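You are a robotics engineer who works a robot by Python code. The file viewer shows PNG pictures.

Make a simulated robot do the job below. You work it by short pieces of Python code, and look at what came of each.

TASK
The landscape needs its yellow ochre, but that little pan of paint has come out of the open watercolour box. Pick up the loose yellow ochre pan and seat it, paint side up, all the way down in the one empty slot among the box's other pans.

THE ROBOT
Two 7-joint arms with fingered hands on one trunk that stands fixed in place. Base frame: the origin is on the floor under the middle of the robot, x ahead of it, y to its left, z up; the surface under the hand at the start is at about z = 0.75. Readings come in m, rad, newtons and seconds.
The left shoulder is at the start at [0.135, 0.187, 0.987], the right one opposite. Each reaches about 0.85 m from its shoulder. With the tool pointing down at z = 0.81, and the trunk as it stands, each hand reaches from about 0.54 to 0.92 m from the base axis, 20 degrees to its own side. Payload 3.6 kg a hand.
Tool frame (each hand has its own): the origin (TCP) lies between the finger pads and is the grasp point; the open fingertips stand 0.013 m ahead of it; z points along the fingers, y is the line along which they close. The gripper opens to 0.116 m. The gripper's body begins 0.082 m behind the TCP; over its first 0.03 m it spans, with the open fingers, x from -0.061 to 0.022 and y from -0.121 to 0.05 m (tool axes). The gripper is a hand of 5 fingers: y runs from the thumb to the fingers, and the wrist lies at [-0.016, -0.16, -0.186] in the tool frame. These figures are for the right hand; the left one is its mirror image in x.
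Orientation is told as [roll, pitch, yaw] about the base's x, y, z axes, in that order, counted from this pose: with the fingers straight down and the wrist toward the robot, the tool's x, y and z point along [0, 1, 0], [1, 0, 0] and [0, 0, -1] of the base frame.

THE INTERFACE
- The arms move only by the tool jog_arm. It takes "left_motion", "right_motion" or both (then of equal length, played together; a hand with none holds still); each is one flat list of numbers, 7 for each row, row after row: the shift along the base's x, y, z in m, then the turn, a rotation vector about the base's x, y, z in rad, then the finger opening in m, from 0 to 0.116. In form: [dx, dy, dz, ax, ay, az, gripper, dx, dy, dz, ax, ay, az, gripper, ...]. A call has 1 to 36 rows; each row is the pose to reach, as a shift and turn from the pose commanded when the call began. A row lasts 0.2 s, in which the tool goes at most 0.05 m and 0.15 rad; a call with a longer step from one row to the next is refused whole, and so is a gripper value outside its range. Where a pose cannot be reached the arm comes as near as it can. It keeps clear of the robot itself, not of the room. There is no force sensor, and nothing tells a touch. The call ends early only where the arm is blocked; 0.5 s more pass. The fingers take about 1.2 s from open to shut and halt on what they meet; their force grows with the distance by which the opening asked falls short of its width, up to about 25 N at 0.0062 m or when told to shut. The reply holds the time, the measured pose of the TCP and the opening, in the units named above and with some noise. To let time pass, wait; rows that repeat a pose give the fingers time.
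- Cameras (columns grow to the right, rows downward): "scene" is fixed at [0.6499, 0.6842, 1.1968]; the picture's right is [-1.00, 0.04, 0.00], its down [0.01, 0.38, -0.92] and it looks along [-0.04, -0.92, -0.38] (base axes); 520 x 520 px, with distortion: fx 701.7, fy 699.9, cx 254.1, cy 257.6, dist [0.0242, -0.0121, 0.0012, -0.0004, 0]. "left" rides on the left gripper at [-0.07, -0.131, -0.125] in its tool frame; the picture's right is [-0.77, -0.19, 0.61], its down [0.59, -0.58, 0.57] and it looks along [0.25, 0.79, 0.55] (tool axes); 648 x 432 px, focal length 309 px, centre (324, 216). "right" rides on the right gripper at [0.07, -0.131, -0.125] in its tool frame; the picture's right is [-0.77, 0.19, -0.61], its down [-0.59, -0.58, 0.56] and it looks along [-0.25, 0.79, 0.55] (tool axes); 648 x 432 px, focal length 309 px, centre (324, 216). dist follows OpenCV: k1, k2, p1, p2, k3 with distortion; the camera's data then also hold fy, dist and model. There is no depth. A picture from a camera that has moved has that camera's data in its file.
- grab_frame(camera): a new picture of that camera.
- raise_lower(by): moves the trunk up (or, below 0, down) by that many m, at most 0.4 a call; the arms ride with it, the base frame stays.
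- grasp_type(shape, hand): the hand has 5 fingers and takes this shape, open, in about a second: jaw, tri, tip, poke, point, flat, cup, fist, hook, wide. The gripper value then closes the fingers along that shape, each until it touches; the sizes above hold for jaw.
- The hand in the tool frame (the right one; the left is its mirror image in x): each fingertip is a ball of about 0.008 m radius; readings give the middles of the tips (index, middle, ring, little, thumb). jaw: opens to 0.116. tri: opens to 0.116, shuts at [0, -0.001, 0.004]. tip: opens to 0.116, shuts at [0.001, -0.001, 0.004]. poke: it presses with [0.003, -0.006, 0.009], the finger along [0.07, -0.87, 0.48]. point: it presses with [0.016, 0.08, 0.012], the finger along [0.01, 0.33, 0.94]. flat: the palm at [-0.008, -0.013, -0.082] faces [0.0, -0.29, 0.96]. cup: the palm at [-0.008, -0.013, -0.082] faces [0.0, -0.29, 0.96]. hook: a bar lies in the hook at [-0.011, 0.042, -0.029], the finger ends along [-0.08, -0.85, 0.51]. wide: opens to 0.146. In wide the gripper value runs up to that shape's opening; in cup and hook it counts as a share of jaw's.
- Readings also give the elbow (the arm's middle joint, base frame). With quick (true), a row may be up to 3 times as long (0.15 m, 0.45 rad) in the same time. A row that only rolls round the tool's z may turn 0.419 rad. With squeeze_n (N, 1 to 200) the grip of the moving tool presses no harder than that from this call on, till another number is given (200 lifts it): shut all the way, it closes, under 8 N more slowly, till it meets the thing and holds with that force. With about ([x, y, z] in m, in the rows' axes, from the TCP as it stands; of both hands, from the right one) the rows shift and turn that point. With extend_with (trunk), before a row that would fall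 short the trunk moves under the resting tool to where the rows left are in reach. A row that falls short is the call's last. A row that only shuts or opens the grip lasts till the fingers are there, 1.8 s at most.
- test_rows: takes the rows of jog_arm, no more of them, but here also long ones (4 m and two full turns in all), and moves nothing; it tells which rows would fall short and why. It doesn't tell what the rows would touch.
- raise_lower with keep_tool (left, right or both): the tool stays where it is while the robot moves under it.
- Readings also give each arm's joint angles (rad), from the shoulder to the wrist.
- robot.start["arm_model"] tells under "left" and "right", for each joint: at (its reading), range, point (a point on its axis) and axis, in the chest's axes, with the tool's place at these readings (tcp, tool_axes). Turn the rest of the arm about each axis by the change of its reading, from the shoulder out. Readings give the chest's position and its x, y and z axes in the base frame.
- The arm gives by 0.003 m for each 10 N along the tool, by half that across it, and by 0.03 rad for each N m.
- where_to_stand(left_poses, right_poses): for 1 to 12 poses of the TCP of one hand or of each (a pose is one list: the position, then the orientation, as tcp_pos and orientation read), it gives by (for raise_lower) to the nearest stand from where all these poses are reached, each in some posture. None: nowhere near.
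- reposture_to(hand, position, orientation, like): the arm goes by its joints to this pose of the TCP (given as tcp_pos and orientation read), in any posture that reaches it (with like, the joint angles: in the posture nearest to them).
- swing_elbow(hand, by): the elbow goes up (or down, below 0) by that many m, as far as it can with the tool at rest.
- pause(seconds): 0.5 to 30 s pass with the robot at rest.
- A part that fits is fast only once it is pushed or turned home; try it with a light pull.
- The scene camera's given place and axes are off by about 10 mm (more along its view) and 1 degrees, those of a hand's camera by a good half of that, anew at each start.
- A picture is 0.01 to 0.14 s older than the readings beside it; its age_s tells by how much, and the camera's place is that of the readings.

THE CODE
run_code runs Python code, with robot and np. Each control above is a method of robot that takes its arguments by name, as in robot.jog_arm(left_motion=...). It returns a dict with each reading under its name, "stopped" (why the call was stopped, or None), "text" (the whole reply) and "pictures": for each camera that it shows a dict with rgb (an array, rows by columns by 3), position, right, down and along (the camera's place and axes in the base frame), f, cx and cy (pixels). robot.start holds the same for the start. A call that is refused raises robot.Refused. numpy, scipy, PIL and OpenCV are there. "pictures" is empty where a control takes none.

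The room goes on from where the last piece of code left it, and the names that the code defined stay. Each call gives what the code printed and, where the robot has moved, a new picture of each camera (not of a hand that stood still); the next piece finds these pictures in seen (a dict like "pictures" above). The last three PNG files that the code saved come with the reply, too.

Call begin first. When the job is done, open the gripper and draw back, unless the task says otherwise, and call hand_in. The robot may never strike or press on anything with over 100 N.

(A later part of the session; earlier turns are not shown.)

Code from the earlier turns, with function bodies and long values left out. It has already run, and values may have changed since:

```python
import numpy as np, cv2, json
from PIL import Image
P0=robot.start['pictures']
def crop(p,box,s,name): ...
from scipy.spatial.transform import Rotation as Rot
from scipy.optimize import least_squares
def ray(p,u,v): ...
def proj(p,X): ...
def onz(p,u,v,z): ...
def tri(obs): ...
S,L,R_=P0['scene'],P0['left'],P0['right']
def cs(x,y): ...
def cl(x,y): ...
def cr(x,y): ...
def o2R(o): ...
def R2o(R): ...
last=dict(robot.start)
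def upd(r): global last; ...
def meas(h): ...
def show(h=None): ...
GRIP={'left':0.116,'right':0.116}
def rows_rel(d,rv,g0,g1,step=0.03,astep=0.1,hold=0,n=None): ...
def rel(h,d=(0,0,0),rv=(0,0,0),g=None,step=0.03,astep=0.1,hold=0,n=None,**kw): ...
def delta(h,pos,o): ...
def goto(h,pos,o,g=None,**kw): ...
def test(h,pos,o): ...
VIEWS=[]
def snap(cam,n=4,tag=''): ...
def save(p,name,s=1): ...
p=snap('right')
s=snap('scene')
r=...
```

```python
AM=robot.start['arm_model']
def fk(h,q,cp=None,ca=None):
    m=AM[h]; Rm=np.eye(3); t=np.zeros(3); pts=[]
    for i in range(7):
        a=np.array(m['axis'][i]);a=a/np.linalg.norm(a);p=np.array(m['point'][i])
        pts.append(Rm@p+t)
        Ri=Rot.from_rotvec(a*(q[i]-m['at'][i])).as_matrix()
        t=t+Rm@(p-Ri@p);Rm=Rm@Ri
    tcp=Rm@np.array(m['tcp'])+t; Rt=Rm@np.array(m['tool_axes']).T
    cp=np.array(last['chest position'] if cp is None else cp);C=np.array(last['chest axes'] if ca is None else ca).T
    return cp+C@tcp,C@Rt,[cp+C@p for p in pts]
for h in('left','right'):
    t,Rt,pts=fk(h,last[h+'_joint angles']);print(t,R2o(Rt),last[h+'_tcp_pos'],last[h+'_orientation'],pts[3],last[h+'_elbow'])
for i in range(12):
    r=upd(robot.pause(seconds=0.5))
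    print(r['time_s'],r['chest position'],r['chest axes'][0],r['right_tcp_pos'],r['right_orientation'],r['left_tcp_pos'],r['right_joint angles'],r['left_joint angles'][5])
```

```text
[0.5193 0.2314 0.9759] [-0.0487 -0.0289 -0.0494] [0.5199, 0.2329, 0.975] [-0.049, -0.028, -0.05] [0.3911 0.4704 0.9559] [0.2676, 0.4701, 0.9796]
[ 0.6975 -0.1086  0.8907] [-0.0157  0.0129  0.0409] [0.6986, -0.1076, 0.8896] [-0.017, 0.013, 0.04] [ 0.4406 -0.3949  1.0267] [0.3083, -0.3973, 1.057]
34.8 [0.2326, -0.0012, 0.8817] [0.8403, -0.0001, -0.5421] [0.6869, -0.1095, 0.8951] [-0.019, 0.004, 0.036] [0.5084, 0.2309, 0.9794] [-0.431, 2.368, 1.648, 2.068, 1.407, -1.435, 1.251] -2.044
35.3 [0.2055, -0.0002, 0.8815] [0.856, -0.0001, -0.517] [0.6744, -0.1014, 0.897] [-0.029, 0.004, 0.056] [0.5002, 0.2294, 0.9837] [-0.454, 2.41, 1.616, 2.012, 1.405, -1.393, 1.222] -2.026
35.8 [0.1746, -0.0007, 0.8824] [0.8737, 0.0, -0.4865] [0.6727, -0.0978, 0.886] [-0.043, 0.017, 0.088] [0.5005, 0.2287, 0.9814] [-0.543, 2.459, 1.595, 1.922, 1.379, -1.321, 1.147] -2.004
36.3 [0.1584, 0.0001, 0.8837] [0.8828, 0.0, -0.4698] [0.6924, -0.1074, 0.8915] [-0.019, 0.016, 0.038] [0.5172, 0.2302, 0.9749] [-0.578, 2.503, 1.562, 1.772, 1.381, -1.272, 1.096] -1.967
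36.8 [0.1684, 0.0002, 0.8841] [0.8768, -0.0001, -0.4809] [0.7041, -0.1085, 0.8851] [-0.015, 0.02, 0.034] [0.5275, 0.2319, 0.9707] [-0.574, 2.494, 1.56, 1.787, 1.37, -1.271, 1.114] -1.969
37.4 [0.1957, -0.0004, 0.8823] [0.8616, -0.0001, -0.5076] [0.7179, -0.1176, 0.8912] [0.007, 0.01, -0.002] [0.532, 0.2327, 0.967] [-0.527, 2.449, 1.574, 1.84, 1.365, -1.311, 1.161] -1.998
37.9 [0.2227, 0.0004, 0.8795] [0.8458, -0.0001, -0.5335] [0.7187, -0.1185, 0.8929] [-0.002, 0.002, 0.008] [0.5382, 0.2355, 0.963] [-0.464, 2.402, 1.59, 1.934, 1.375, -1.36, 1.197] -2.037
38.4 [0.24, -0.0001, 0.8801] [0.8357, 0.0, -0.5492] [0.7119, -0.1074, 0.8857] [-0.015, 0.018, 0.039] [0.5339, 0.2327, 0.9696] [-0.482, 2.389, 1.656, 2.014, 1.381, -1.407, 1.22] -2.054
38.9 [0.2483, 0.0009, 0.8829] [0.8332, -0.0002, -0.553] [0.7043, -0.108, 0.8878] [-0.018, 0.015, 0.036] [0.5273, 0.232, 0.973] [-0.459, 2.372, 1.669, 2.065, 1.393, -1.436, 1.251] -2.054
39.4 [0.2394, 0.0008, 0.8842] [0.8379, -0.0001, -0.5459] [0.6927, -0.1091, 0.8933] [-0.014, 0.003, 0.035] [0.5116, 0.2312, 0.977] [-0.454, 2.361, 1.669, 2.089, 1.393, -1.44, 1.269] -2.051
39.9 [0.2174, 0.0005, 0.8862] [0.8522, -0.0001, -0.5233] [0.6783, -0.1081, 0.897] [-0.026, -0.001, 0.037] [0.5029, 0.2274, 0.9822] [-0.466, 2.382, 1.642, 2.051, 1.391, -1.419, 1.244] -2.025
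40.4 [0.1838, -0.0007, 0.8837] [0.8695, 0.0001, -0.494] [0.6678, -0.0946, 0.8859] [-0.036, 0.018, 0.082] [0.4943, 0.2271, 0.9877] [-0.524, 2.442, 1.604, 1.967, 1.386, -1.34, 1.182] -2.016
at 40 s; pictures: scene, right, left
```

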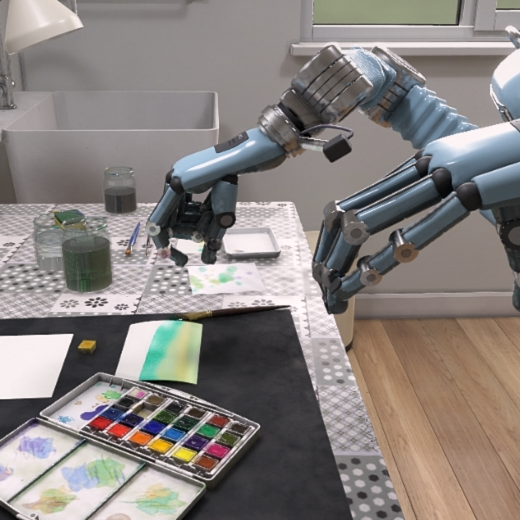

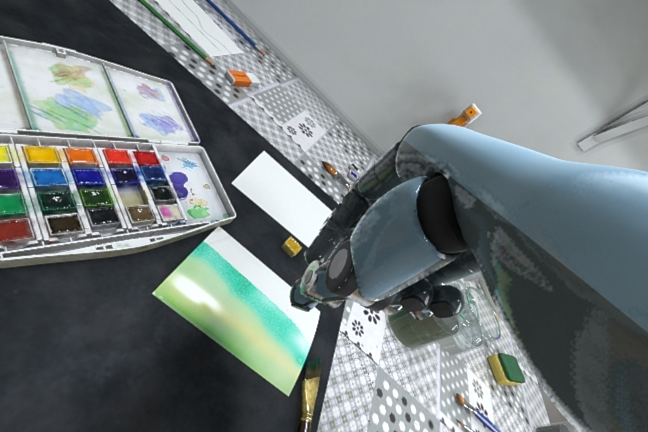

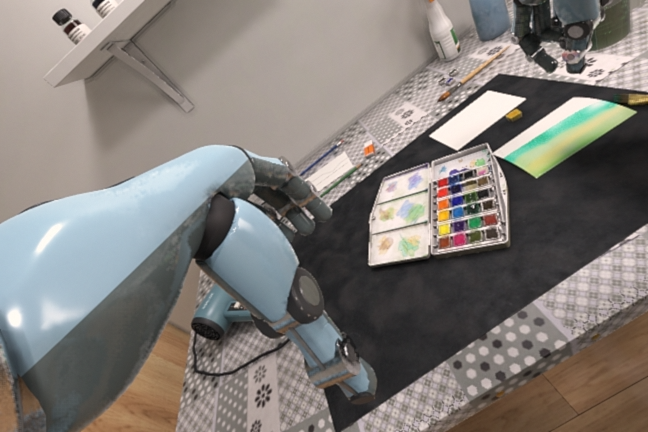

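```python
for v in VIEWS: print(v['read']['time_s'],v['read']['chest position'],v['read']['right_tcp_pos'],v['read']['right_joint angles'])
def watch(n=8,dt=0.5):
    for i in range(n):
        r=upd(robot.pause(seconds=dt))
        print(r['time_s'],r['chest position'],r['chest axes'][0][2],r['right_tcp_pos'],r['right_orientation'],r['left_tcp_pos'],r['right_joint angles'],r['left_joint angles'][5])
r=upd(robot.raise_lower(by=0.1));show()
watch(10)
```

```text
4.5 [0.1412, -0.0004, 0.8827] [0.537, -0.2563, 0.8981] [0.942, 1.684, 0.405, 2.29, 1.511, -1.653, 0.935]
5.0 [0.1373, -0.0002, 0.8821] [0.5411, -0.2576, 0.894] [0.953, 1.71, 0.342, 2.267, 1.504, -1.606, 0.929]
5.5 [0.1386, 0.0009, 0.8824] [0.5418, -0.2565, 0.8952] [0.951, 1.703, 0.361, 2.276, 1.508, -1.62, 0.932]
9.3 [0.2297, -0.0001, 0.8841] [0.6863, -0.1204, 0.8984] [0.047, 2.381, 1.089, 2.077, 1.548, -1.215, 1.281]
22.0 [0.1858, 0.0003, 0.8884] [0.6707, -0.1184, 0.9061] [-0.044, 2.438, 1.059, 1.983, 1.543, -1.14, 1.241]
22.5 [0.1739, -0.0002, 0.8896] [0.6637, -0.1158, 0.9026] [-0.068, 2.459, 1.049, 1.967, 1.553, -1.117, 1.225]
left [0.5231, 0.2326, 1.0692] [-0.055, -0.013, -0.054] w 0.1159 q [1.468, 1.52, -0.14, 2.087, 1.504, -1.754, 0.878] elbow [0.2742, 0.4576, 1.0557]
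right [0.6561, -0.1069, 1.0659] [-0.022, -0.12, 0.038] w 0.0125 q [-0.665, 2.56, 1.55, 1.663, 1.37, -1.211, 1.049] elbow [0.2961, -0.3516, 1.1676]
t 42.1 stopped None chest [0.0957, -0.001, 0.9883]
42.7 [0.1133, 0.0013, 0.9902] -0.3205 [0.657, -0.1086, 1.0692] [-0.024, -0.131, 0.036] [0.5258, 0.2311, 1.0725] [-0.63, 2.522, 1.562, 1.738, 1.36, -1.241, 1.087] -1.761
43.2 [0.0843, 0.0003, 0.9887] -0.2943 [0.6398, -0.1075, 1.0773] [-0.022, -0.14, 0.041] [0.5097, 0.2317, 1.078] [-0.653, 2.552, 1.555, 1.677, 1.368, -1.216, 1.056] -1.756
43.7 [0.0988, 0.0007, 0.9907] -0.3064 [0.6541, -0.1074, 1.0701] [-0.021, -0.127, 0.038] [0.5235, 0.2308, 1.0731] [-0.653, 2.55, 1.553, 1.682, 1.367, -1.218, 1.061] -1.756
44.2 [0.091, 0.0007, 0.988] -0.2992 [0.6524, -0.109, 1.0683] [-0.021, -0.127, 0.037] [0.52, 0.2309, 1.071] [-0.665, 2.56, 1.55, 1.662, 1.367, -1.208, 1.051] -1.751
44.7 [0.0914, 0.001, 0.9882] -0.2981 [0.651, -0.1085, 1.0695] [-0.021, -0.131, 0.037] [0.5194, 0.2307, 1.0726] [-0.665, 2.56, 1.55, 1.663, 1.367, -1.206, 1.052] -1.751
45.2 [0.0915, 0.0011, 0.9881] -0.2982 [0.6511, -0.1084, 1.0694] [-0.021, -0.131, 0.037] [0.5195, 0.2308, 1.0726] [-0.665, 2.56, 1.55, 1.663, 1.367, -1.208, 1.052] -1.751
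45.7 [0.0915, 0.0011, 0.9881] -0.2981 [0.651, -0.1084, 1.0696] [-0.021, -0.131, 0.037] [0.5194, 0.2308, 1.0727] [-0.663, 2.56, 1.55, 1.663, 1.367, -1.208, 1.052] -1.751
46.2 [0.0915, 0.001, 0.9881] -0.2981 [0.651, -0.1084, 1.0696] [-0.021, -0.131, 0.037] [0.5193, 0.2308, 1.0727] [-0.663, 2.56, 1.55, 1.663, 1.367, -1.208, 1.052] -1.751
46.7 [0.0915, 0.001, 0.9881] -0.2981 [0.651, -0.1084, 1.0695] [-0.021, -0.131, 0.037] [0.5193, 0.2308, 1.0727] [-0.663, 2.56, 1.55, 1.663, 1.367, -1.208, 1.052] -1.751
47.2 [0.0915, 0.001, 0.9881] -0.2981 [0.651, -0.1084, 1.0695] [-0.021, -0.131, 0.037] [0.5193, 0.2308, 1.0727] [-0.663, 2.56, 1.55, 1.663, 1.367, -1.208, 1.052] -1.751
at 47 s; pictures: scene, right, left
```

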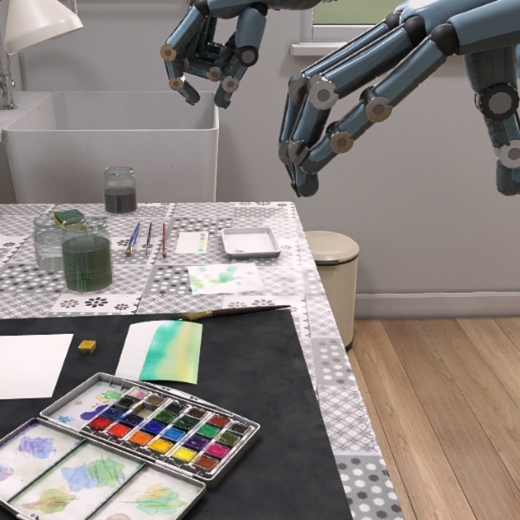

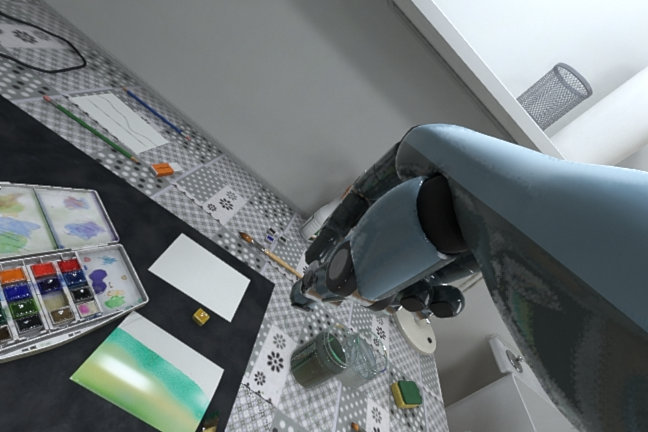

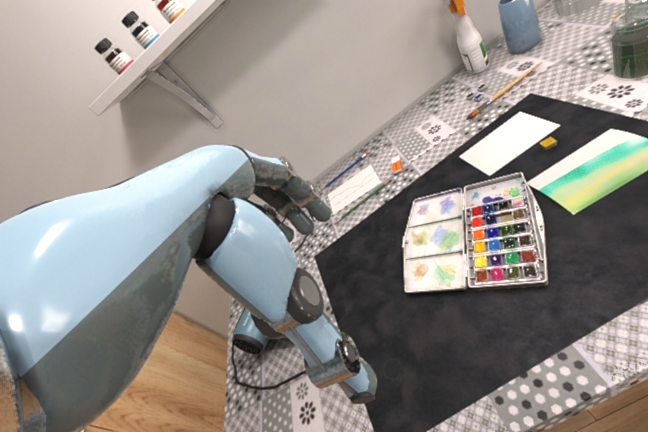

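```python
def chest(x,z,pitch):
    c,s=np.cos(pitch),np.sin(pitch); return np.array([x,0,z]),np.array([[c,0,-s],[0,1,0],[s,0,c]])
def ik(h,pos,Rt,q0,cp=None,ca=None,wq=0.0,qn=None):
    rg=np.array(AM[h]['range']);
    qn=q0 if qn is None else qn
    def f(q):
        t,Rm,_=fk(h,q,cp,ca)
        return np.r_[(t-pos)*10,Rot.from_matrix(Rm@Rt.T).as_rotvec()*2,wq*(q-qn)]
    s=least_squares(f,np.clip(q0,rg[:,0]+.021,rg[:,1]-.021),bounds=(rg[:,0]+.02,rg[:,1]-.02))
    t,Rm,pts=fk(h,s.x,cp,ca)
    return s.x,np.linalg.norm(t-pos),pts
rng=np.random.default_rng(0)
for nm,(cp,ca) in dict(start=chest(0.0918,0.9812,0.3107),m5=chest(0.1134,0.9314,0.385)).items():
  for pos,o in[([0.82,-0.10,0.765],[0,0,0]),([0.732,0.046,0.775],[0,0,-0.53])]:
    print(nm,pos)
    sols=[]
    for k in range(14):
        q0=np.array([rng.uniform(-1,2),rng.uniform(0,2.4),rng.uniform(-2,2),1.2,rng.uniform(-2,2),rng.uniform(-1.5,1.5),rng.uniform(-2,2)])
        q,e,pts=ik('right',np.array(pos),o2R(o),q0,cp,ca)
        if e<1e-3: sols.append((q,pts[3]))
    for q,e in sorted(sols,key=lambda s:s[1][2]): print('  ',q.round(2),e.round(3))
print(test('right',[0.82,-0.10,0.765],[0,0,0]))
print(test('right',[0.732,0.046,0.775],[0,0,-0.53]))
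```

```text
start [0.82, -0.1, 0.765]
   [ 1.38 -0.09  0.57  1.18 -0.36 -1.24 -0.11] [ 0.395 -0.097  0.836]
   [ 1.3   0.32 -0.14  1.17  0.17 -1.28  0.37] [ 0.41  -0.208  0.838]
   [ 1.35  0.51 -0.46  1.17  0.4  -1.22  0.58] [ 0.418 -0.25   0.867]
   [ 1.39  0.57 -0.59  1.18  0.49 -1.19  0.66] [ 0.42  -0.263  0.881]
   [ 1.78 -0.32  1.48  1.19  2.31  0.97  2.59] [ 0.39  -0.016  0.92 ]
   [ 1.51  0.7  -0.91  1.18  0.68 -1.08  0.83] [ 0.426 -0.284  0.923]
   [ 1.63  0.77 -1.17  1.19  0.82 -0.98  0.96] [ 0.429 -0.291  0.959]
   [ 1.7   0.8  -1.31  1.19  0.88 -0.93  1.02] [ 0.431 -0.291  0.977]
   [ 2.23  0.64 -2.41  1.18  1.39 -0.39  1.42] [ 0.431 -0.215  1.098]
start [0.732, 0.046, 0.775]
   [ 1.4  -0.29  0.05  1.09 -0.79 -1.6   0.87] [ 0.362 -0.027  0.842]
   [ 1.41 -0.18 -0.14  1.09  2.55  1.68 -2.18] [ 0.378 -0.051  0.843]
   [ 1.67  0.25 -1.    1.11  0.38 -1.74  1.52] [ 0.439 -0.134  0.927]
   [ 1.7   0.27 -1.06  1.11  0.45 -1.72  1.55] [ 0.441 -0.136  0.936]
   [ 1.76  0.3  -1.17  1.11  0.57 -1.69  1.62] [ 0.444 -0.139  0.954]
   [ 1.88  0.34 -1.39  1.12 -2.36  1.6  -1.41] [ 0.446 -0.139  0.989]
   [ 1.9   0.34 -1.44  1.12  0.83 -1.58  1.75] [ 0.446 -0.138  0.996]
   [ 1.98  0.35 -1.57  1.12  0.95 -1.51  1.8 ] [ 0.445 -0.134  1.016]
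   [ 2.12  0.33 -1.83  1.11 -1.96  1.37 -1.26] [ 0.437 -0.119  1.052]
m5 [0.82, -0.1, 0.765]
   [ 1.45 -0.03  0.46  1.33 -0.3  -1.43 -0.07] [ 0.422 -0.105  0.787]
   [ 1.47 -0.06  0.51  1.33 -0.34 -1.42 -0.1 ] [ 0.42  -0.097  0.79 ]
   [ 1.41  0.47 -0.25  1.32  0.3  -1.43  0.47] [ 0.439 -0.237  0.807]
   [ 1.45  0.6  -0.46  1.33  0.46 -1.37  0.62] [ 0.443 -0.266  0.832]
   [ 1.52  0.71 -0.66  1.33  0.6  -1.3   0.74] [ 0.445 -0.287  0.86 ]
   [ 1.66  0.83 -0.96  1.34  0.77 -1.18  0.9 ] [ 0.446 -0.306  0.905]
   [ 2.04 -0.36  1.65  1.34  2.2   1.02  2.48] [0.402 0.011 0.913]
   [ 1.78  0.89 -1.19  1.34  0.89 -1.08  1.  ] [ 0.446 -0.311  0.94 ]
   [ 1.78  0.89 -1.2   1.34 -2.25  1.08 -2.14] [ 0.446 -0.311  0.941]
   [ 2.48 -0.13  2.51  1.33  1.83  0.57  2.18] [ 0.404 -0.01   1.036]
m5 [0.732, 0.046, 0.775]
   [ 1.51 -0.2  -0.09  1.23 -0.65 -1.81  0.85] [ 0.399 -0.039  0.801]
   [ 1.52 -0.15 -0.17  1.23 -0.57 -1.84  0.89] [ 0.407 -0.05   0.803]
   [ 1.56  0.   -0.38  1.23 -0.3  -1.91  1.05] [ 0.428 -0.082  0.817]
   [ 1.81  0.33 -0.98  1.25  0.45 -1.87  1.52] [ 0.467 -0.144  0.901]
   [ 1.87  0.36 -1.09  1.25  0.58 -1.83  1.59] [ 0.469 -0.149  0.92 ]
   [ 1.92  0.39 -1.18  1.25 -2.47  1.8  -1.49] [ 0.47  -0.151  0.936]
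   [ 2.    0.42 -1.32  1.25  0.81 -1.73  1.72] [ 0.47  -0.152  0.96 ]
   [ 2.02  0.42 -1.35  1.25 -2.3   1.71 -1.41] [ 0.469 -0.152  0.966]
   [ 2.06  0.43 -1.43  1.25  0.91 -1.68  1.77] [ 0.468 -0.151  0.979]
   [ 2.07  0.43 -1.44  1.25  0.92 -1.67  1.78] [ 0.468 -0.151  0.982]
   [ 2.09  0.44 -1.47  1.25 -2.2   1.65 -1.36] [ 0.467 -0.15   0.985]
   [ 2.1   0.44 -1.49  1.25 -2.18  1.64 -1.35] [ 0.467 -0.15   0.989]
right hand would fall short: row 1, 2, 3, 4, 5, 6, 7 (row 1: joint 2 at its end (1 is at the shoulder); short by 0.045 m and 0.017 rad; another posture of the arm reaches the last pose; with extend_with the robot looks for a place from which the rows are in reach)
right fingertips at the last pose, as now bent (base frame): [[0.84, -0.1, 0.759], [0.806, -0.109, 0.805], [0.799, -0.126, 0.814], [0.797, -0.137, 0.823], [0.81, -0.1, 0.759]]
right hand would fall short: row 1, 2, 3, 4, 5, 6, 7 (row 1: joint 2 at its end (1 is at the shoulder); short by 0.048 m and 0.087 rad; another posture of the arm reaches the last pose; with extend_with the robot looks for a place from which the rows are in reach)
right fingertips at the last pose, as now bent (base frame): [[0.751, 0.039, 0.769], [0.717, 0.048, 0.815], [0.702, 0.037, 0.824], [0.695, 0.029, 0.833], [0.725, 0.054, 0.769]]
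at 47 s; pictures: scene
```

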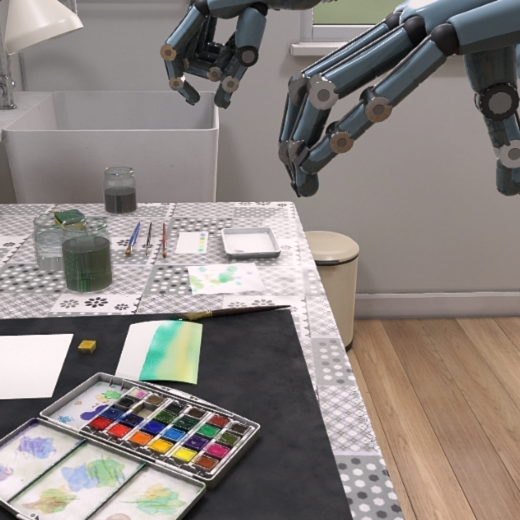

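```python
print('shelf corner',tri([(P0['left'],85,92),(seen['left'] if 'left' in seen else P0['left'],88,107),(VIEWS[1],17,45)]))
q,e,pts=ik('right',np.array([0.68,-0.15,0.98]),o2R([0,0,0]),np.array([1.7,1.0,-0.9,1.6,0.9,-1.3,1.0]),wq=0.01);print(q,e,pts[3])
qs=np.array(last['right_joint angles'])
for f in np.linspace(0,1,6):
    t,Rt,pts=fk('right',qs*(1-f)+q*f);print(t,R2o(Rt),pts[3])
try:
    r=upd(robot.reposture_to(hand='right',position=[0.68,-0.15,0.98],orientation=[0,0,0],like=[float(x) for x in q]));show()
    watch(6)
except robot.Refused as e: print(e)
```

```text
shelf corner (array([1.0671, 0.5124, 1.2594]), [array([-0.7,  0.4]), array([-0.5,  1. ]), array([ 1.2, -1.7])])
[ 1.7411  1.1834 -0.8413  1.796   1.0946 -1.5003  0.9574] 1.6358702115706689e-06 [ 0.3704 -0.3854  1.0507]
[ 0.6515 -0.1067  1.0706] [-0.0205 -0.1316  0.0378] [ 0.2988 -0.3513  1.1705]
[ 0.6289 -0.3068  1.1496] [-0.0398 -0.2977 -0.3179] [ 0.2108 -0.412   1.1806]
[ 0.5895 -0.4448  1.1252] [ 0.1134 -0.2534 -0.577 ] [ 0.1666 -0.4655  1.1244]
[ 0.6089 -0.4516  1.0357] [ 0.2264 -0.0887 -0.5703] [ 0.1963 -0.4878  1.0496]
[ 0.6633 -0.3267  0.9776] [ 0.2147  0.0149 -0.3265] [ 0.283  -0.4611  1.0145]
[ 0.68 -0.15  0.98] [-0. -0. -0.] [ 0.3704 -0.3854  1.0507]
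left [0.5194, 0.2308, 1.0724] [-0.052, -0.023, -0.053] w 0.1159 q [1.471, 1.517, -0.136, 2.086, 1.501, -1.759, 0.878] elbow [0.2732, 0.4601, 1.0553]
right [0.6799, -0.1502, 0.9791] [0.0, 0.001, -0.001] w 0.0125 q [1.742, 1.176, -0.834, 1.791, 1.089, -1.508, 0.955] elbow [0.371, -0.3817, 1.0484]
t 52.6 stopped None chest [0.0908, 0.0005, 0.9878]
53.1 [0.0906, 0.0005, 0.9878] -0.2999 [0.6796, -0.1502, 0.9794] [0.0, -0.001, -0.001] [0.5192, 0.2308, 1.0726] [1.742, 1.176, -0.834, 1.792, 1.089, -1.506, 0.956] -1.759
53.6 [0.0906, 0.0004, 0.9878] -0.2999 [0.6796, -0.1503, 0.9794] [0.0, -0.001, -0.001] [0.5192, 0.2308, 1.0726] [1.742, 1.176, -0.834, 1.792, 1.089, -1.508, 0.956] -1.759
54.1 [0.0906, 0.0004, 0.9878] -0.2999 [0.6796, -0.1503, 0.9795] [0.0, -0.001, -0.001] [0.5192, 0.2308, 1.0726] [1.742, 1.176, -0.834, 1.792, 1.089, -1.506, 0.956] -1.759
54.7 [0.0906, 0.0004, 0.9878] -0.2999 [0.6796, -0.1503, 0.9794] [0.0, -0.001, -0.001] [0.5192, 0.2308, 1.0726] [1.742, 1.176, -0.834, 1.792, 1.089, -1.506, 0.956] -1.759
55.2 [0.0906, 0.0004, 0.9878] -0.2999 [0.6796, -0.1503, 0.9794] [0.0, -0.001, -0.001] [0.5192, 0.2308, 1.0726] [1.742, 1.176, -0.834, 1.792, 1.089, -1.508, 0.956] -1.759
55.7 [0.0906, 0.0004, 0.9878] -0.2999 [0.6796, -0.1503, 0.9794] [0.0, -0.001, -0.001] [0.5192, 0.2308, 1.0726] [1.742, 1.176, -0.834, 1.792, 1.089, -1.508, 0.956] -1.759
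at 56 s; pictures: scene, right
```

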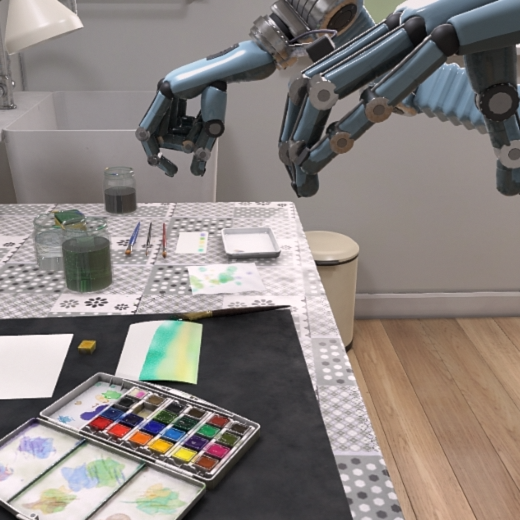

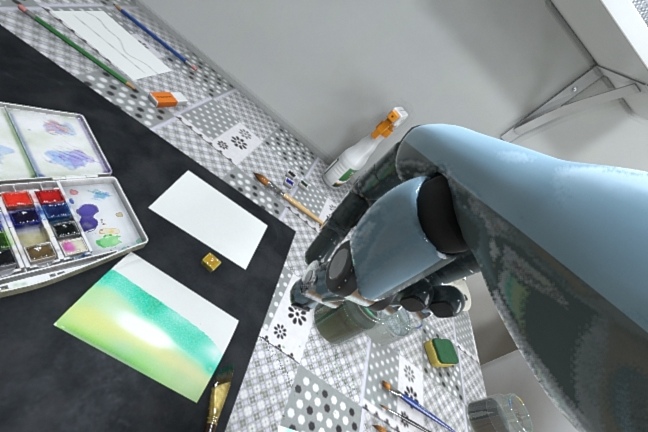

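```python
VIEWS.clear()
snap('right');snap('left');snap('scene')
print(test('right',[0.82,-0.10,0.765],[0,0,0]))
print(test('right',[0.732,0.046,0.775],[0,0,-0.53]))
goto('right',[0.75,-0.12,0.90],[0,0,0],step=0.015);show('right');watch(3)
snap('right');snap('scene')
goto('right',[0.81,-0.10,0.86],[0,0,0],step=0.015);show('right');watch(4)
snap('right');snap('scene')
```

```text
every row is in reach
right fingertips at the last pose, as now bent (base frame): [[0.834, -0.1, 0.762], [0.8, -0.109, 0.808], [0.793, -0.126, 0.817], [0.791, -0.137, 0.826], [0.804, -0.1, 0.762]]
every row is in reach
right fingertips at the last pose, as now bent (base frame): [[0.744, 0.039, 0.772], [0.711, 0.049, 0.818], [0.696, 0.037, 0.827], [0.689, 0.029, 0.836], [0.719, 0.054, 0.772]]
right [0.7514, -0.1246, 0.9022] [0.0, 0.003, -0.017] w 0.0125 q [1.669, 1.066, -0.915, 1.744, 0.915, -1.41, 1.033] elbow [0.3905, -0.3636, 1.0182]
t 60.2 stopped None chest [0.1289, 0.0013, 0.9896]
60.8 [0.1309, 0.0007, 0.9908] -0.3382 [0.7469, -0.1207, 0.903] [0.002, 0.005, -0.01] [0.5203, 0.2306, 1.0737] [1.669, 1.077, -0.904, 1.773, 0.923, -1.422, 1.042] -1.775
61.3 [0.1237, 0.0006, 0.9901] -0.3305 [0.739, -0.1148, 0.9071] [-0.007, -0.003, 0.017] [0.516, 0.231, 1.0764] [1.669, 1.068, -0.908, 1.777, 0.923, -1.414, 1.025] -1.772
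61.8 [0.1068, 0.0009, 0.9874] -0.3147 [0.7411, -0.1199, 0.9056] [-0.003, 0.005, 0.005] [0.5139, 0.2325, 1.0759] [1.67, 1.037, -0.916, 1.686, 0.929, -1.389, 0.984] -1.768
right [0.7895, -0.1016, 0.8684] [-0.004, -0.014, -0.004] w 0.0125 q [1.649, 1.068, -0.894, 1.913, 0.817, -1.473, 1.147] elbow [0.3893, -0.3694, 1.0182]
t 66.4 stopped None chest [0.1978, 0.0007, 0.9896]
66.9 [0.1676, -0.0003, 0.9904] -0.3708 [0.784, -0.0984, 0.8722] [-0.002, -0.008, 0.007] [0.4944, 0.2253, 1.0846] [1.665, 1.025, -0.939, 1.785, 0.834, -1.403, 1.093] -1.948
67.4 [0.1382, 0.0017, 0.9945] -0.3407 [0.7869, -0.0788, 0.8704] [0.016, -0.012, 0.048] [0.5015, 0.229, 1.0889] [1.658, 0.937, -0.965, 1.632, 0.834, -1.304, 1.019] -1.85
67.9 [0.1161, 0.0008, 0.996] -0.3176 [0.7933, -0.0828, 0.8665] [-0.007, -0.011, 0.053] [0.5135, 0.2332, 1.0763] [1.656, 0.885, -0.988, 1.494, 0.836, -1.244, 0.941] -1.796
68.4 [0.1105, 0.0003, 0.9977] -0.3104 [0.8072, -0.0994, 0.8602] [0.004, -0.001, 0.001] [0.5195, 0.2316, 1.0742] [1.651, 0.857, -0.99, 1.386, 0.834, -1.216, 0.92] -1.772
at 69 s; pictures: scene, right, left
```

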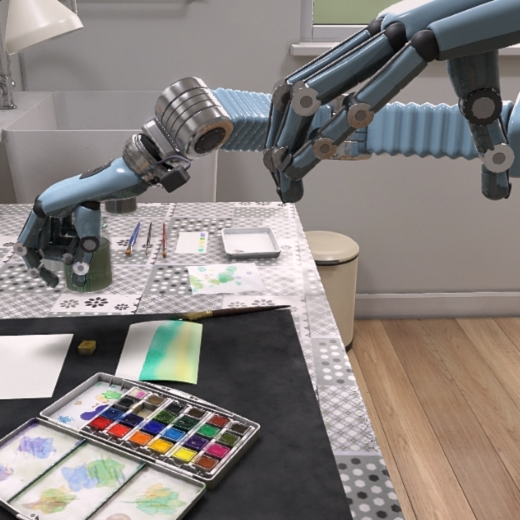

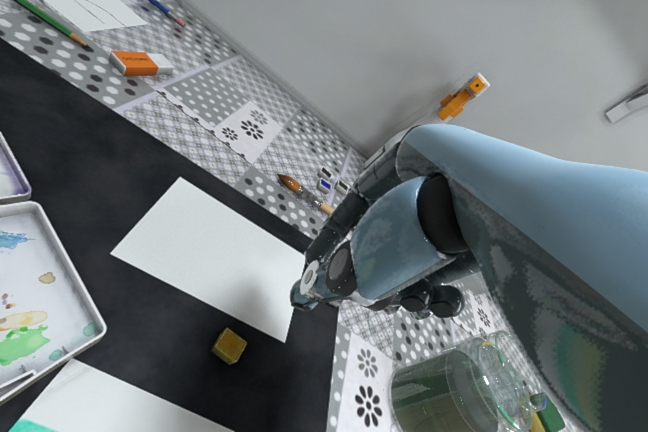

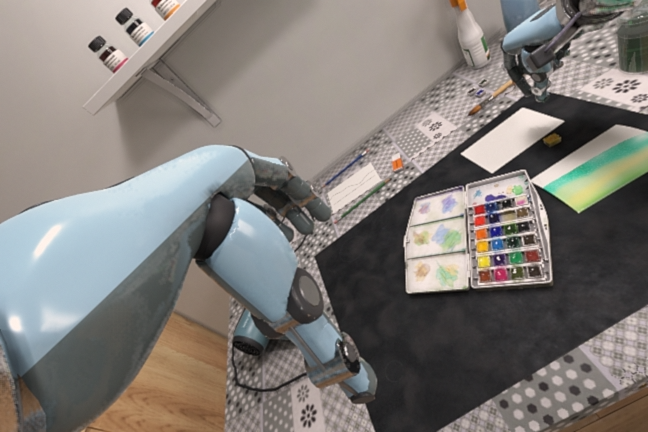

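```python
def watch2(n=8,dt=0.5,h='right'):
    out=[]
    for i in range(n):
        r=upd(robot.pause(seconds=dt))
        out.append([r['time_s'],r['chest position'][0],r['chest position'][2],np.arcsin(-r['chest axes'][0][2])]+list(r[h+'_tcp_pos'])+list(r[h+'_orientation']))
    out=np.array(out);print(out);return out
W=watch2(30)
```

```text
[[69.9     0.1624  0.9949  0.3711  0.8274 -0.1203  0.8491 -0.013   0.009  -0.047 ]
 [70.4     0.1851  0.9907  0.3979  0.8254 -0.1046  0.8514 -0.002   0.005  -0.013 ]
 [71.      0.2094  0.9845  0.4292  0.8266 -0.1025  0.8513  0.      0.003  -0.008 ]
 [71.5     0.2243  0.9874  0.4414  0.8198 -0.1022  0.8545  0.      0.002  -0.005 ]
 [72.      0.2048  0.988   0.421   0.7947 -0.1017  0.8672 -0.001  -0.003  -0.002 ]
 [72.5     0.1823  0.9889  0.3972  0.7924 -0.1012  0.8661 -0.003  -0.005   0.001 ]
 [73.      0.1627  0.991   0.375   0.7935 -0.0932  0.8662  0.003  -0.005   0.011 ]
 [73.5     0.1472  0.991   0.3591  0.7972 -0.09    0.8636  0.008  -0.005   0.022 ]
 [74.      0.1402  0.9912  0.3521  0.8019 -0.0943  0.8625 -0.004  -0.006   0.019 ]
 [74.5     0.1397  0.991   0.3515  0.8084 -0.0979  0.8592  0.     -0.004   0.004 ]
 [75.      0.1454  0.9922  0.3584  0.8145 -0.1064  0.8556  0.003   0.007  -0.024 ]
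 [75.5     0.1587  0.9921  0.3717  0.8191 -0.111   0.8544 -0.009   0.01   -0.032 ]
 [76.      0.1749  0.9888  0.3906  0.8228 -0.11    0.8568 -0.009  -0.003  -0.02  ]
 [76.6     0.1929  0.9845  0.4125  0.823  -0.1022  0.8531  0.     -0.002  -0.004 ]
 [77.1     0.2136  0.9895  0.4278  0.8256 -0.1016  0.8545  0.004   0.     -0.006 ]
 [77.6     0.2219  0.9884  0.439   0.8166 -0.1007  0.8579  0.002  -0.005  -0.008 ]
 [78.1     0.2045  0.9886  0.4197  0.7964 -0.1018  0.8657 -0.003  -0.011  -0.006 ]
 [78.6     0.1837  0.9902  0.3989  0.7931 -0.1007  0.866  -0.006  -0.003  -0.003 ]
 [79.1     0.1682  0.9894  0.3817  0.7945 -0.0977  0.865   0.001  -0.008   0.    ]
 [79.6     0.155   0.9909  0.3691  0.7988 -0.0916  0.8638  0.01   -0.002   0.017 ]
 [80.1     0.1484  0.9903  0.3625  0.8042 -0.0947  0.8625  0.006  -0.007   0.007 ]
 [80.6     0.1492  0.9926  0.3597  0.8106 -0.101   0.8589  0.      0.001   0.001 ]
 [81.2     0.1525  0.9928  0.3649  0.8133 -0.1058  0.8568 -0.006   0.006  -0.015 ]
 [81.7     0.1634  0.9917  0.3743  0.8154 -0.1085  0.8567 -0.007   0.001  -0.019 ]
 [82.2     0.1755  0.9911  0.3875  0.8197 -0.1076  0.855  -0.006   0.003  -0.012 ]
 [82.7     0.1879  0.9875  0.4052  0.8204 -0.1012  0.8542 -0.001   0.001  -0.005 ]
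 [83.2     0.2044  0.9845  0.423   0.8213 -0.101   0.853   0.002   0.003  -0.004 ]
 [83.7     0.2243  0.9838  0.4435  0.8244 -0.1004  0.8523  0.008   0.     -0.005 ]
 [84.2     0.215   0.9856  0.4317  0.8021 -0.101   0.8641  0.002  -0.007  -0.003 ]
 [84.7     0.1976  0.9874  0.4125  0.7949 -0.1014  0.8665 -0.005  -0.004  -0.005 ]]
at 85 s; pictures: scene, right, left
```

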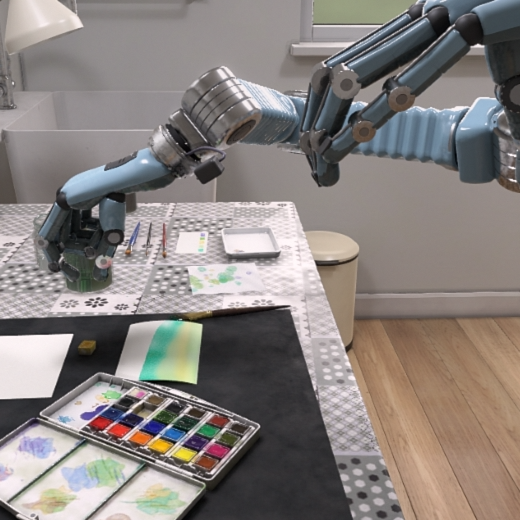

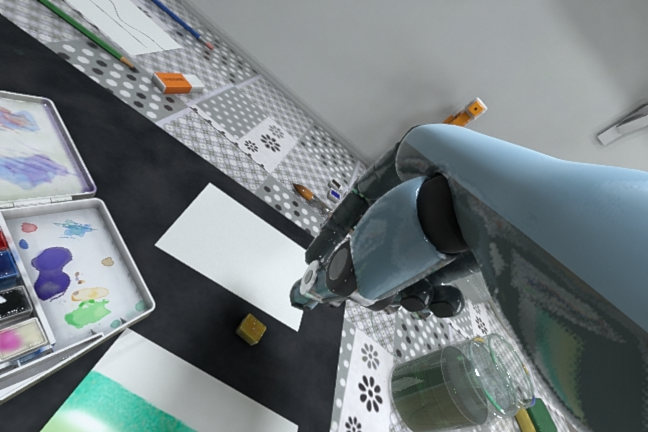

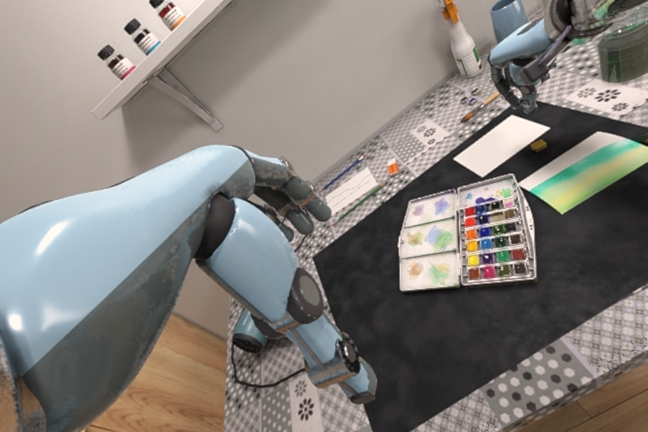

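```python
goto('right',[0.65,-0.17,0.98],[0,0,0],step=0.015);show()
W=watch2(14)
```

```text
left [0.5246, 0.2322, 1.0711] [-0.058, -0.02, -0.053] w 0.1159 q [1.475, 1.543, -0.12, 2.101, 1.531, -1.754, 0.892] elbow [0.2675, 0.4622, 1.0606]
right [0.6766, -0.1698, 0.9673] [0.005, 0.001, -0.001] w 0.0125 q [1.693, 1.272, -0.81, 1.885, 1.119, -1.473, 0.974] elbow [0.3505, -0.4086, 1.046]
t 89.1 stopped None chest [0.1038, -0.0001, 0.9862]
[[89.6     0.0979  0.9867  0.3137  0.6679 -0.1704  0.9711  0.007  -0.008   0.    ]
 [90.2     0.0934  0.9863  0.3091  0.6726 -0.169   0.9664  0.006  -0.001   0.001 ]
 [90.7     0.0953  0.9862  0.3112  0.6719 -0.1703  0.9687  0.006  -0.002   0.002 ]
 [91.2     0.0924  0.9864  0.3074  0.6717 -0.17    0.9665  0.006   0.      0.    ]
 [91.7     0.0903  0.9851  0.3054  0.6694 -0.1712  0.9692  0.006  -0.004   0.    ]
 [92.2     0.0909  0.9858  0.3062  0.6707 -0.1699  0.9686  0.006  -0.002   0.    ]
 [92.7     0.091   0.9857  0.3062  0.6707 -0.1699  0.9686  0.006  -0.002   0.    ]
 [93.2     0.091   0.9858  0.3062  0.6707 -0.1699  0.9686  0.006  -0.002   0.    ]
 [93.7     0.091   0.9858  0.3062  0.6707 -0.1699  0.9686  0.006  -0.002   0.    ]
 [94.2     0.091   0.9858  0.3062  0.6707 -0.1699  0.9686  0.006  -0.002   0.    ]
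 [94.7     0.091   0.9858  0.3062  0.6707 -0.1699  0.9686  0.006  -0.002   0.    ]
 [95.2     0.091   0.9858  0.3062  0.6707 -0.1699  0.9686  0.006  -0.002   0.    ]
 [95.8     0.091   0.9858  0.3062  0.6707 -0.1699  0.9686  0.006  -0.002   0.    ]
 [96.3     0.091   0.9858  0.3062  0.6707 -0.1699  0.9686  0.006  -0.002   0.    ]]
at 96 s; pictures: scene, right, left
```

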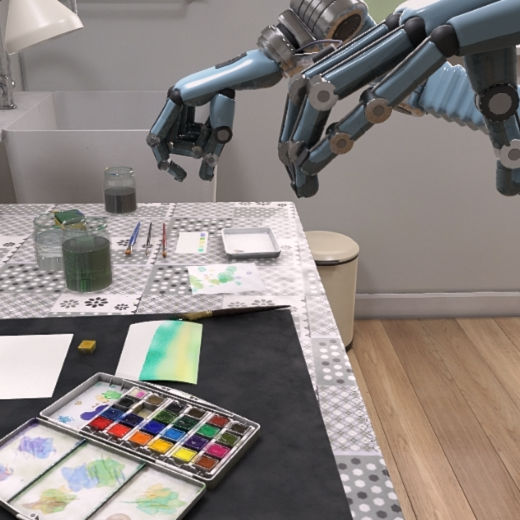

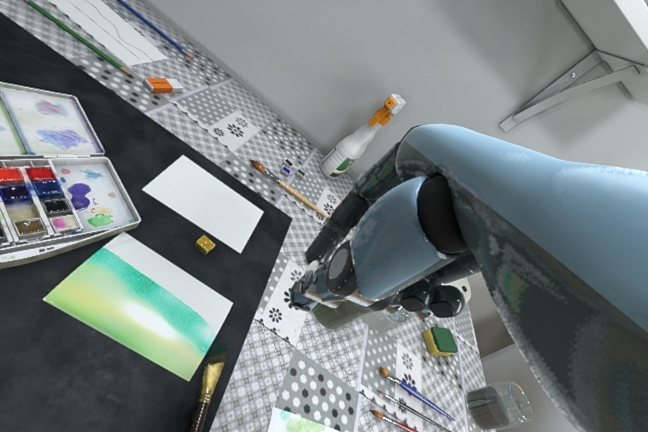

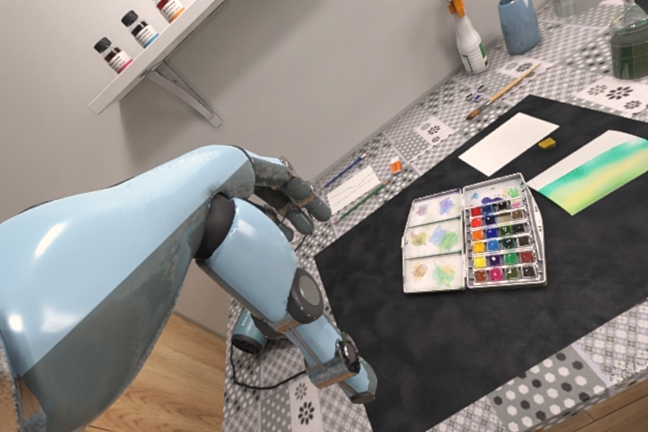

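```python
print('table edge',onz(S,400,505,0.75),onz(S,300,210,0.75))
for pos,o in[([0.40,0.50,1.05],[0,0,0.6]),([0.2,0.62,1.0],[0,0,1.2]),([0.0,0.62,0.95],[0,0,1.7])]:
    print(test('left',pos,o).split('\n')[0])
    q,e,pts=ik('left',np.array(pos),o2R(o),np.array(last['left_joint angles']),wq=0.01);print(q,e,pts[3],pts[5])
goto('left',[0.40,0.50,1.05],[0,0,0.6],step=0.02,astep=0.05);show()
```

```text
table edge [0.4999 0.1885 0.75  ] [ 0.5072 -0.6502  0.75  ]
every row is in reach
[ 1.7896  2.4792 -0.9597  2.0639  1.6341 -1.3665  0.73  ] 7.467930910786693e-06 [0.003  0.4498 1.1034] [0.2588 0.4229 1.2364]
every row is in reach
[ 2.3402  2.5456 -1.2483  1.8865  1.1223 -1.9871  0.6708] 0.04398567902722538 [-0.0011  0.4669  1.0157] [0.188  0.5111 1.2304]
every row is in reach
[ 0.3767  2.5456 -1.8947  2.4933  0.1606 -1.2807  2.982 ] 0.10765577877107929 [0.1167 0.3963 1.2179] [0.0733 0.4331 0.9341]
left [0.4003, 0.5004, 1.0497] [0.006, 0.001, 0.597] w 0.1159 q [0.072, 1.511, 1.269, 2.012, 1.216, -2.011, 0.67] elbow [0.1249, 0.5068, 0.9949]
right [0.6708, -0.1698, 0.9686] [0.006, -0.004, 0.0] w 0.0125 q [1.648, 1.243, -0.813, 1.852, 1.089, -1.45, 0.958] elbow [0.3496, -0.4054, 1.0492]
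t 100.2 stopped None chest [0.0858, 0.0008, 0.9956]
at 100 s; pictures: scene, left
```

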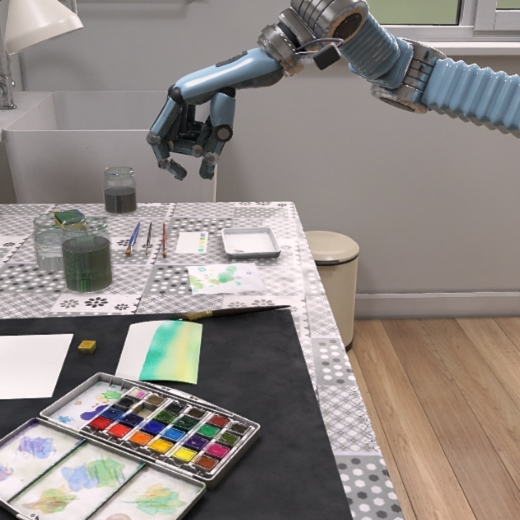

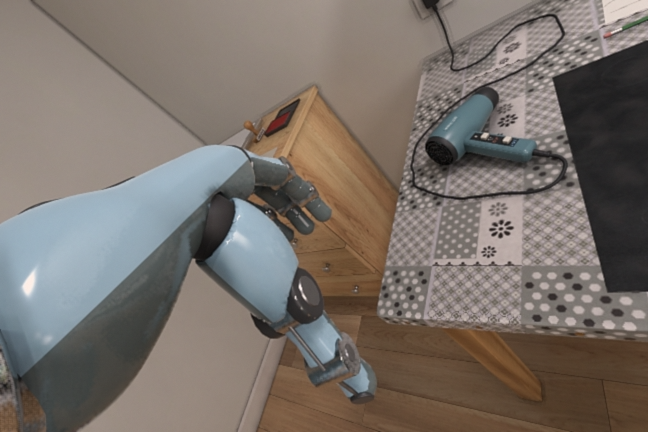

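```python
p=seen['left'];print('wall base',onz(p,260,425,0),onz(p,285,340,0),'drawer',onz(p,380,305,0),'table corner',onz(p,380,312,0.75))
print(test('left',[0.12,0.66,0.85],[0,0,1.35]))
```

```text
wall base [0.2025 1.7042 0.    ] [0.5933 1.7258 0.    ] drawer [0.8027 1.1708 0.    ] table corner [0.4899 0.6565 0.75  ]
every row is in reach
left fingertips at the last pose, as now bent (base frame): [[0.143, 0.722, 0.845], [0.125, 0.726, 0.845], [0.107, 0.73, 0.85], [0.092, 0.733, 0.87], [0.106, 0.594, 0.846]]
at 100 s; pictures: scene
```

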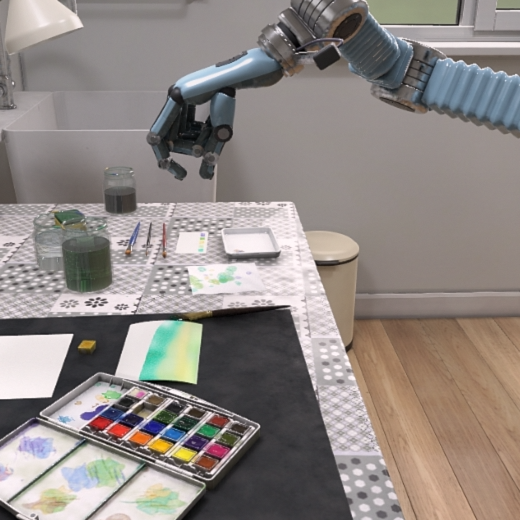

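```python
goto('left',[0.12,0.66,0.85],[0,0,1.35],step=0.02,astep=0.05);show()
goto('right',[0.75,-0.12,0.90],[0,0,0],step=0.012);W=watch2(4)
goto('right',[0.81,-0.10,0.86],[0,0,0],step=0.012);W=watch2(8);show()
```

```text
left [0.1211, 0.6598, 0.8509] [-0.004, 0.004, 1.35] w 0.1159 q [-0.649, 0.593, 1.518, 2.222, 0.819, -1.576, 0.668] elbow [-0.1276, 0.3764, 0.8722]
right [0.6713, -0.1703, 0.9679] [0.006, -0.002, 0.0] w 0.0125 q [1.628, 1.236, -0.815, 1.852, 1.077, -1.44, 0.962] elbow [0.3483, -0.4054, 1.0503]
t 104.5 stopped None chest [0.084, -0.0002, 1.0016]
[[108.       0.084    1.0016   0.2849   0.7492  -0.1194   0.9015  -0.002    0.001    0.001 ]
 [108.5      0.0839   1.0016   0.2849   0.7492  -0.1193   0.9015  -0.002    0.001    0.001 ]
 [109.       0.0839   1.0016   0.2849   0.7492  -0.1193   0.9014  -0.002    0.001    0.002 ]
 [109.5      0.0839   1.0016   0.2849   0.7492  -0.1193   0.9015  -0.002    0.001    0.001 ]]
[[111.9      0.0841   1.0017   0.2842   0.808   -0.1012   0.8621  -0.002   -0.001    0.002 ]
 [112.4      0.0841   1.0017   0.2842   0.8096  -0.1011   0.8613  -0.002    0.001    0.001 ]
 [112.9      0.0841   1.0017   0.2842   0.8096  -0.1011   0.8613  -0.002    0.001    0.001 ]
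 [113.4      0.0841   1.0017   0.2842   0.8096  -0.101    0.8613  -0.002    0.001    0.001 ]
 [113.9      0.0841   1.0017   0.2842   0.8096  -0.101    0.8613  -0.002    0.001    0.001 ]
 [114.4      0.0841   1.0017   0.2842   0.8096  -0.101    0.8613  -0.002    0.001    0.001 ]
 [114.9      0.0841   1.0017   0.2842   0.8096  -0.101    0.8613  -0.002    0.001    0.001 ]
 [115.4      0.0841   1.0017   0.2842   0.8096  -0.101    0.8613  -0.002    0.001    0.001 ]]
left [0.1215, 0.6599, 0.851] [-0.002, 0.004, 1.35] w 0.1159 q [-0.649, 0.593, 1.515, 2.224, 0.815, -1.576, 0.67] elbow [-0.1276, 0.3764, 0.8722]
right [0.8096, -0.101, 0.8613] [-0.002, 0.001, 0.001] w 0.0125 q [1.642, 0.778, -0.991, 1.216, 0.838, -1.157, 0.834] elbow [0.4227, -0.2913, 0.9972]
t 115.4 stopped None chest [0.0841, 0.0005, 1.0017]
at 115 s; pictures: scene, right, left
```

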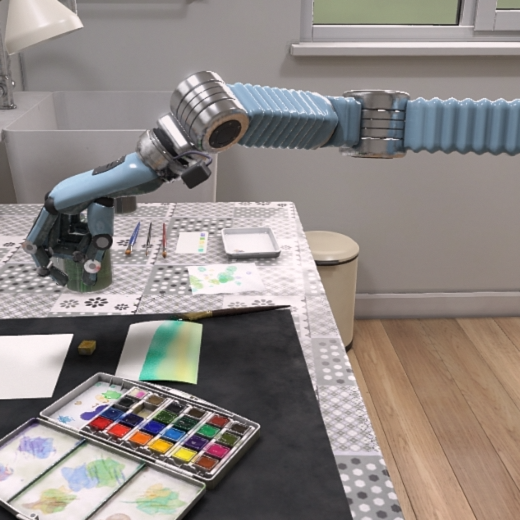

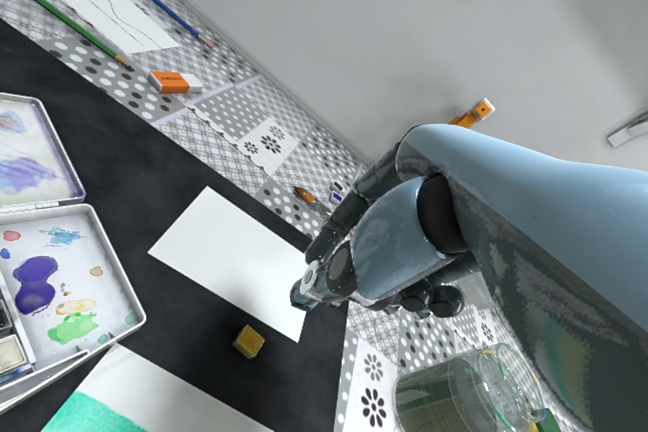

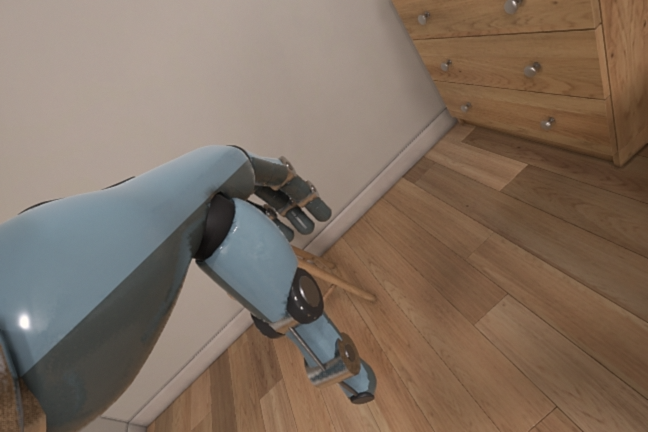

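```python
VIEWS.clear()
def settle(h='right',maxn=8):
    prev=None
    for i in range(maxn):
        r=upd(robot.pause(seconds=0.5)); cur=np.r_[r[h+'_tcp_pos'],r['chest position']]
        if prev is not None and np.abs(cur-prev).max()<0.00025: return True
        prev=cur
    print('NOT SETTLED');return False
def view(pos,o,g=None,step=0.015):
    t=test('right',pos,o).split('\n')[0]
    if not t.startswith('every'): print('skip',pos,o,t);return None
    goto('right',pos,o,g=g,step=step,astep=0.06)
    ok=settle()
    p=snap('right');s=snap('scene')
    print(p['id'],last['right_tcp_pos'],last['right_orientation'],last['chest position'],last['right_joint angles'])
    if not ok: raise RuntimeError('sway')
    return p
snap('right');snap('scene')
ps=[view(*a) for a in[([0.81,-0.10,0.81],[0,0,0]),([0.80,-0.13,0.82],[0,0,0.4]),([0.80,-0.06,0.82],[0,0,-0.4]),([0.76,-0.02,0.83],[0,0,0])]]
def sheet(ps,name,cols=2):
    ims=[p['rgb'] if isinstance(p,dict) else p for p in ps if p is not None]
    while len(ims)%cols: ims.append(np.zeros_like(ims[0]))
    Image.fromarray(np.vstack([np.hstack(ims[i:i+cols]) for i in range(0,len(ims),cols)])).save(name)
sheet(ps,'a.png')
```

```text
2 [0.8101, -0.0987, 0.8093] [0.002, -0.001, 0.0] [0.0841, 0.0005, 1.0017] [1.555, 0.752, -1.002, 1.22, 0.766, -1.086, 0.881]
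4 [0.8008, -0.1302, 0.8206] [0.001, -0.002, 0.393] [0.0847, -0.0001, 1.0008] [1.506, 0.904, -0.941, 1.19, 1.218, -0.873, 0.229]
6 [0.7995, -0.0613, 0.8192] [0.0, 0.003, -0.39] [0.0852, 0.0004, 0.9992] [1.688, 0.543, -1.082, 1.098, 0.607, -1.419, 1.295]
8 [0.7594, -0.02, 0.8311] [-0.001, -0.005, -0.009] [0.0857, 0.0005, 1.0022] [1.625, 0.688, -1.059, 1.422, 0.698, -1.293, 1.114]
at 134 s; pictures: scene, right, a.png
```

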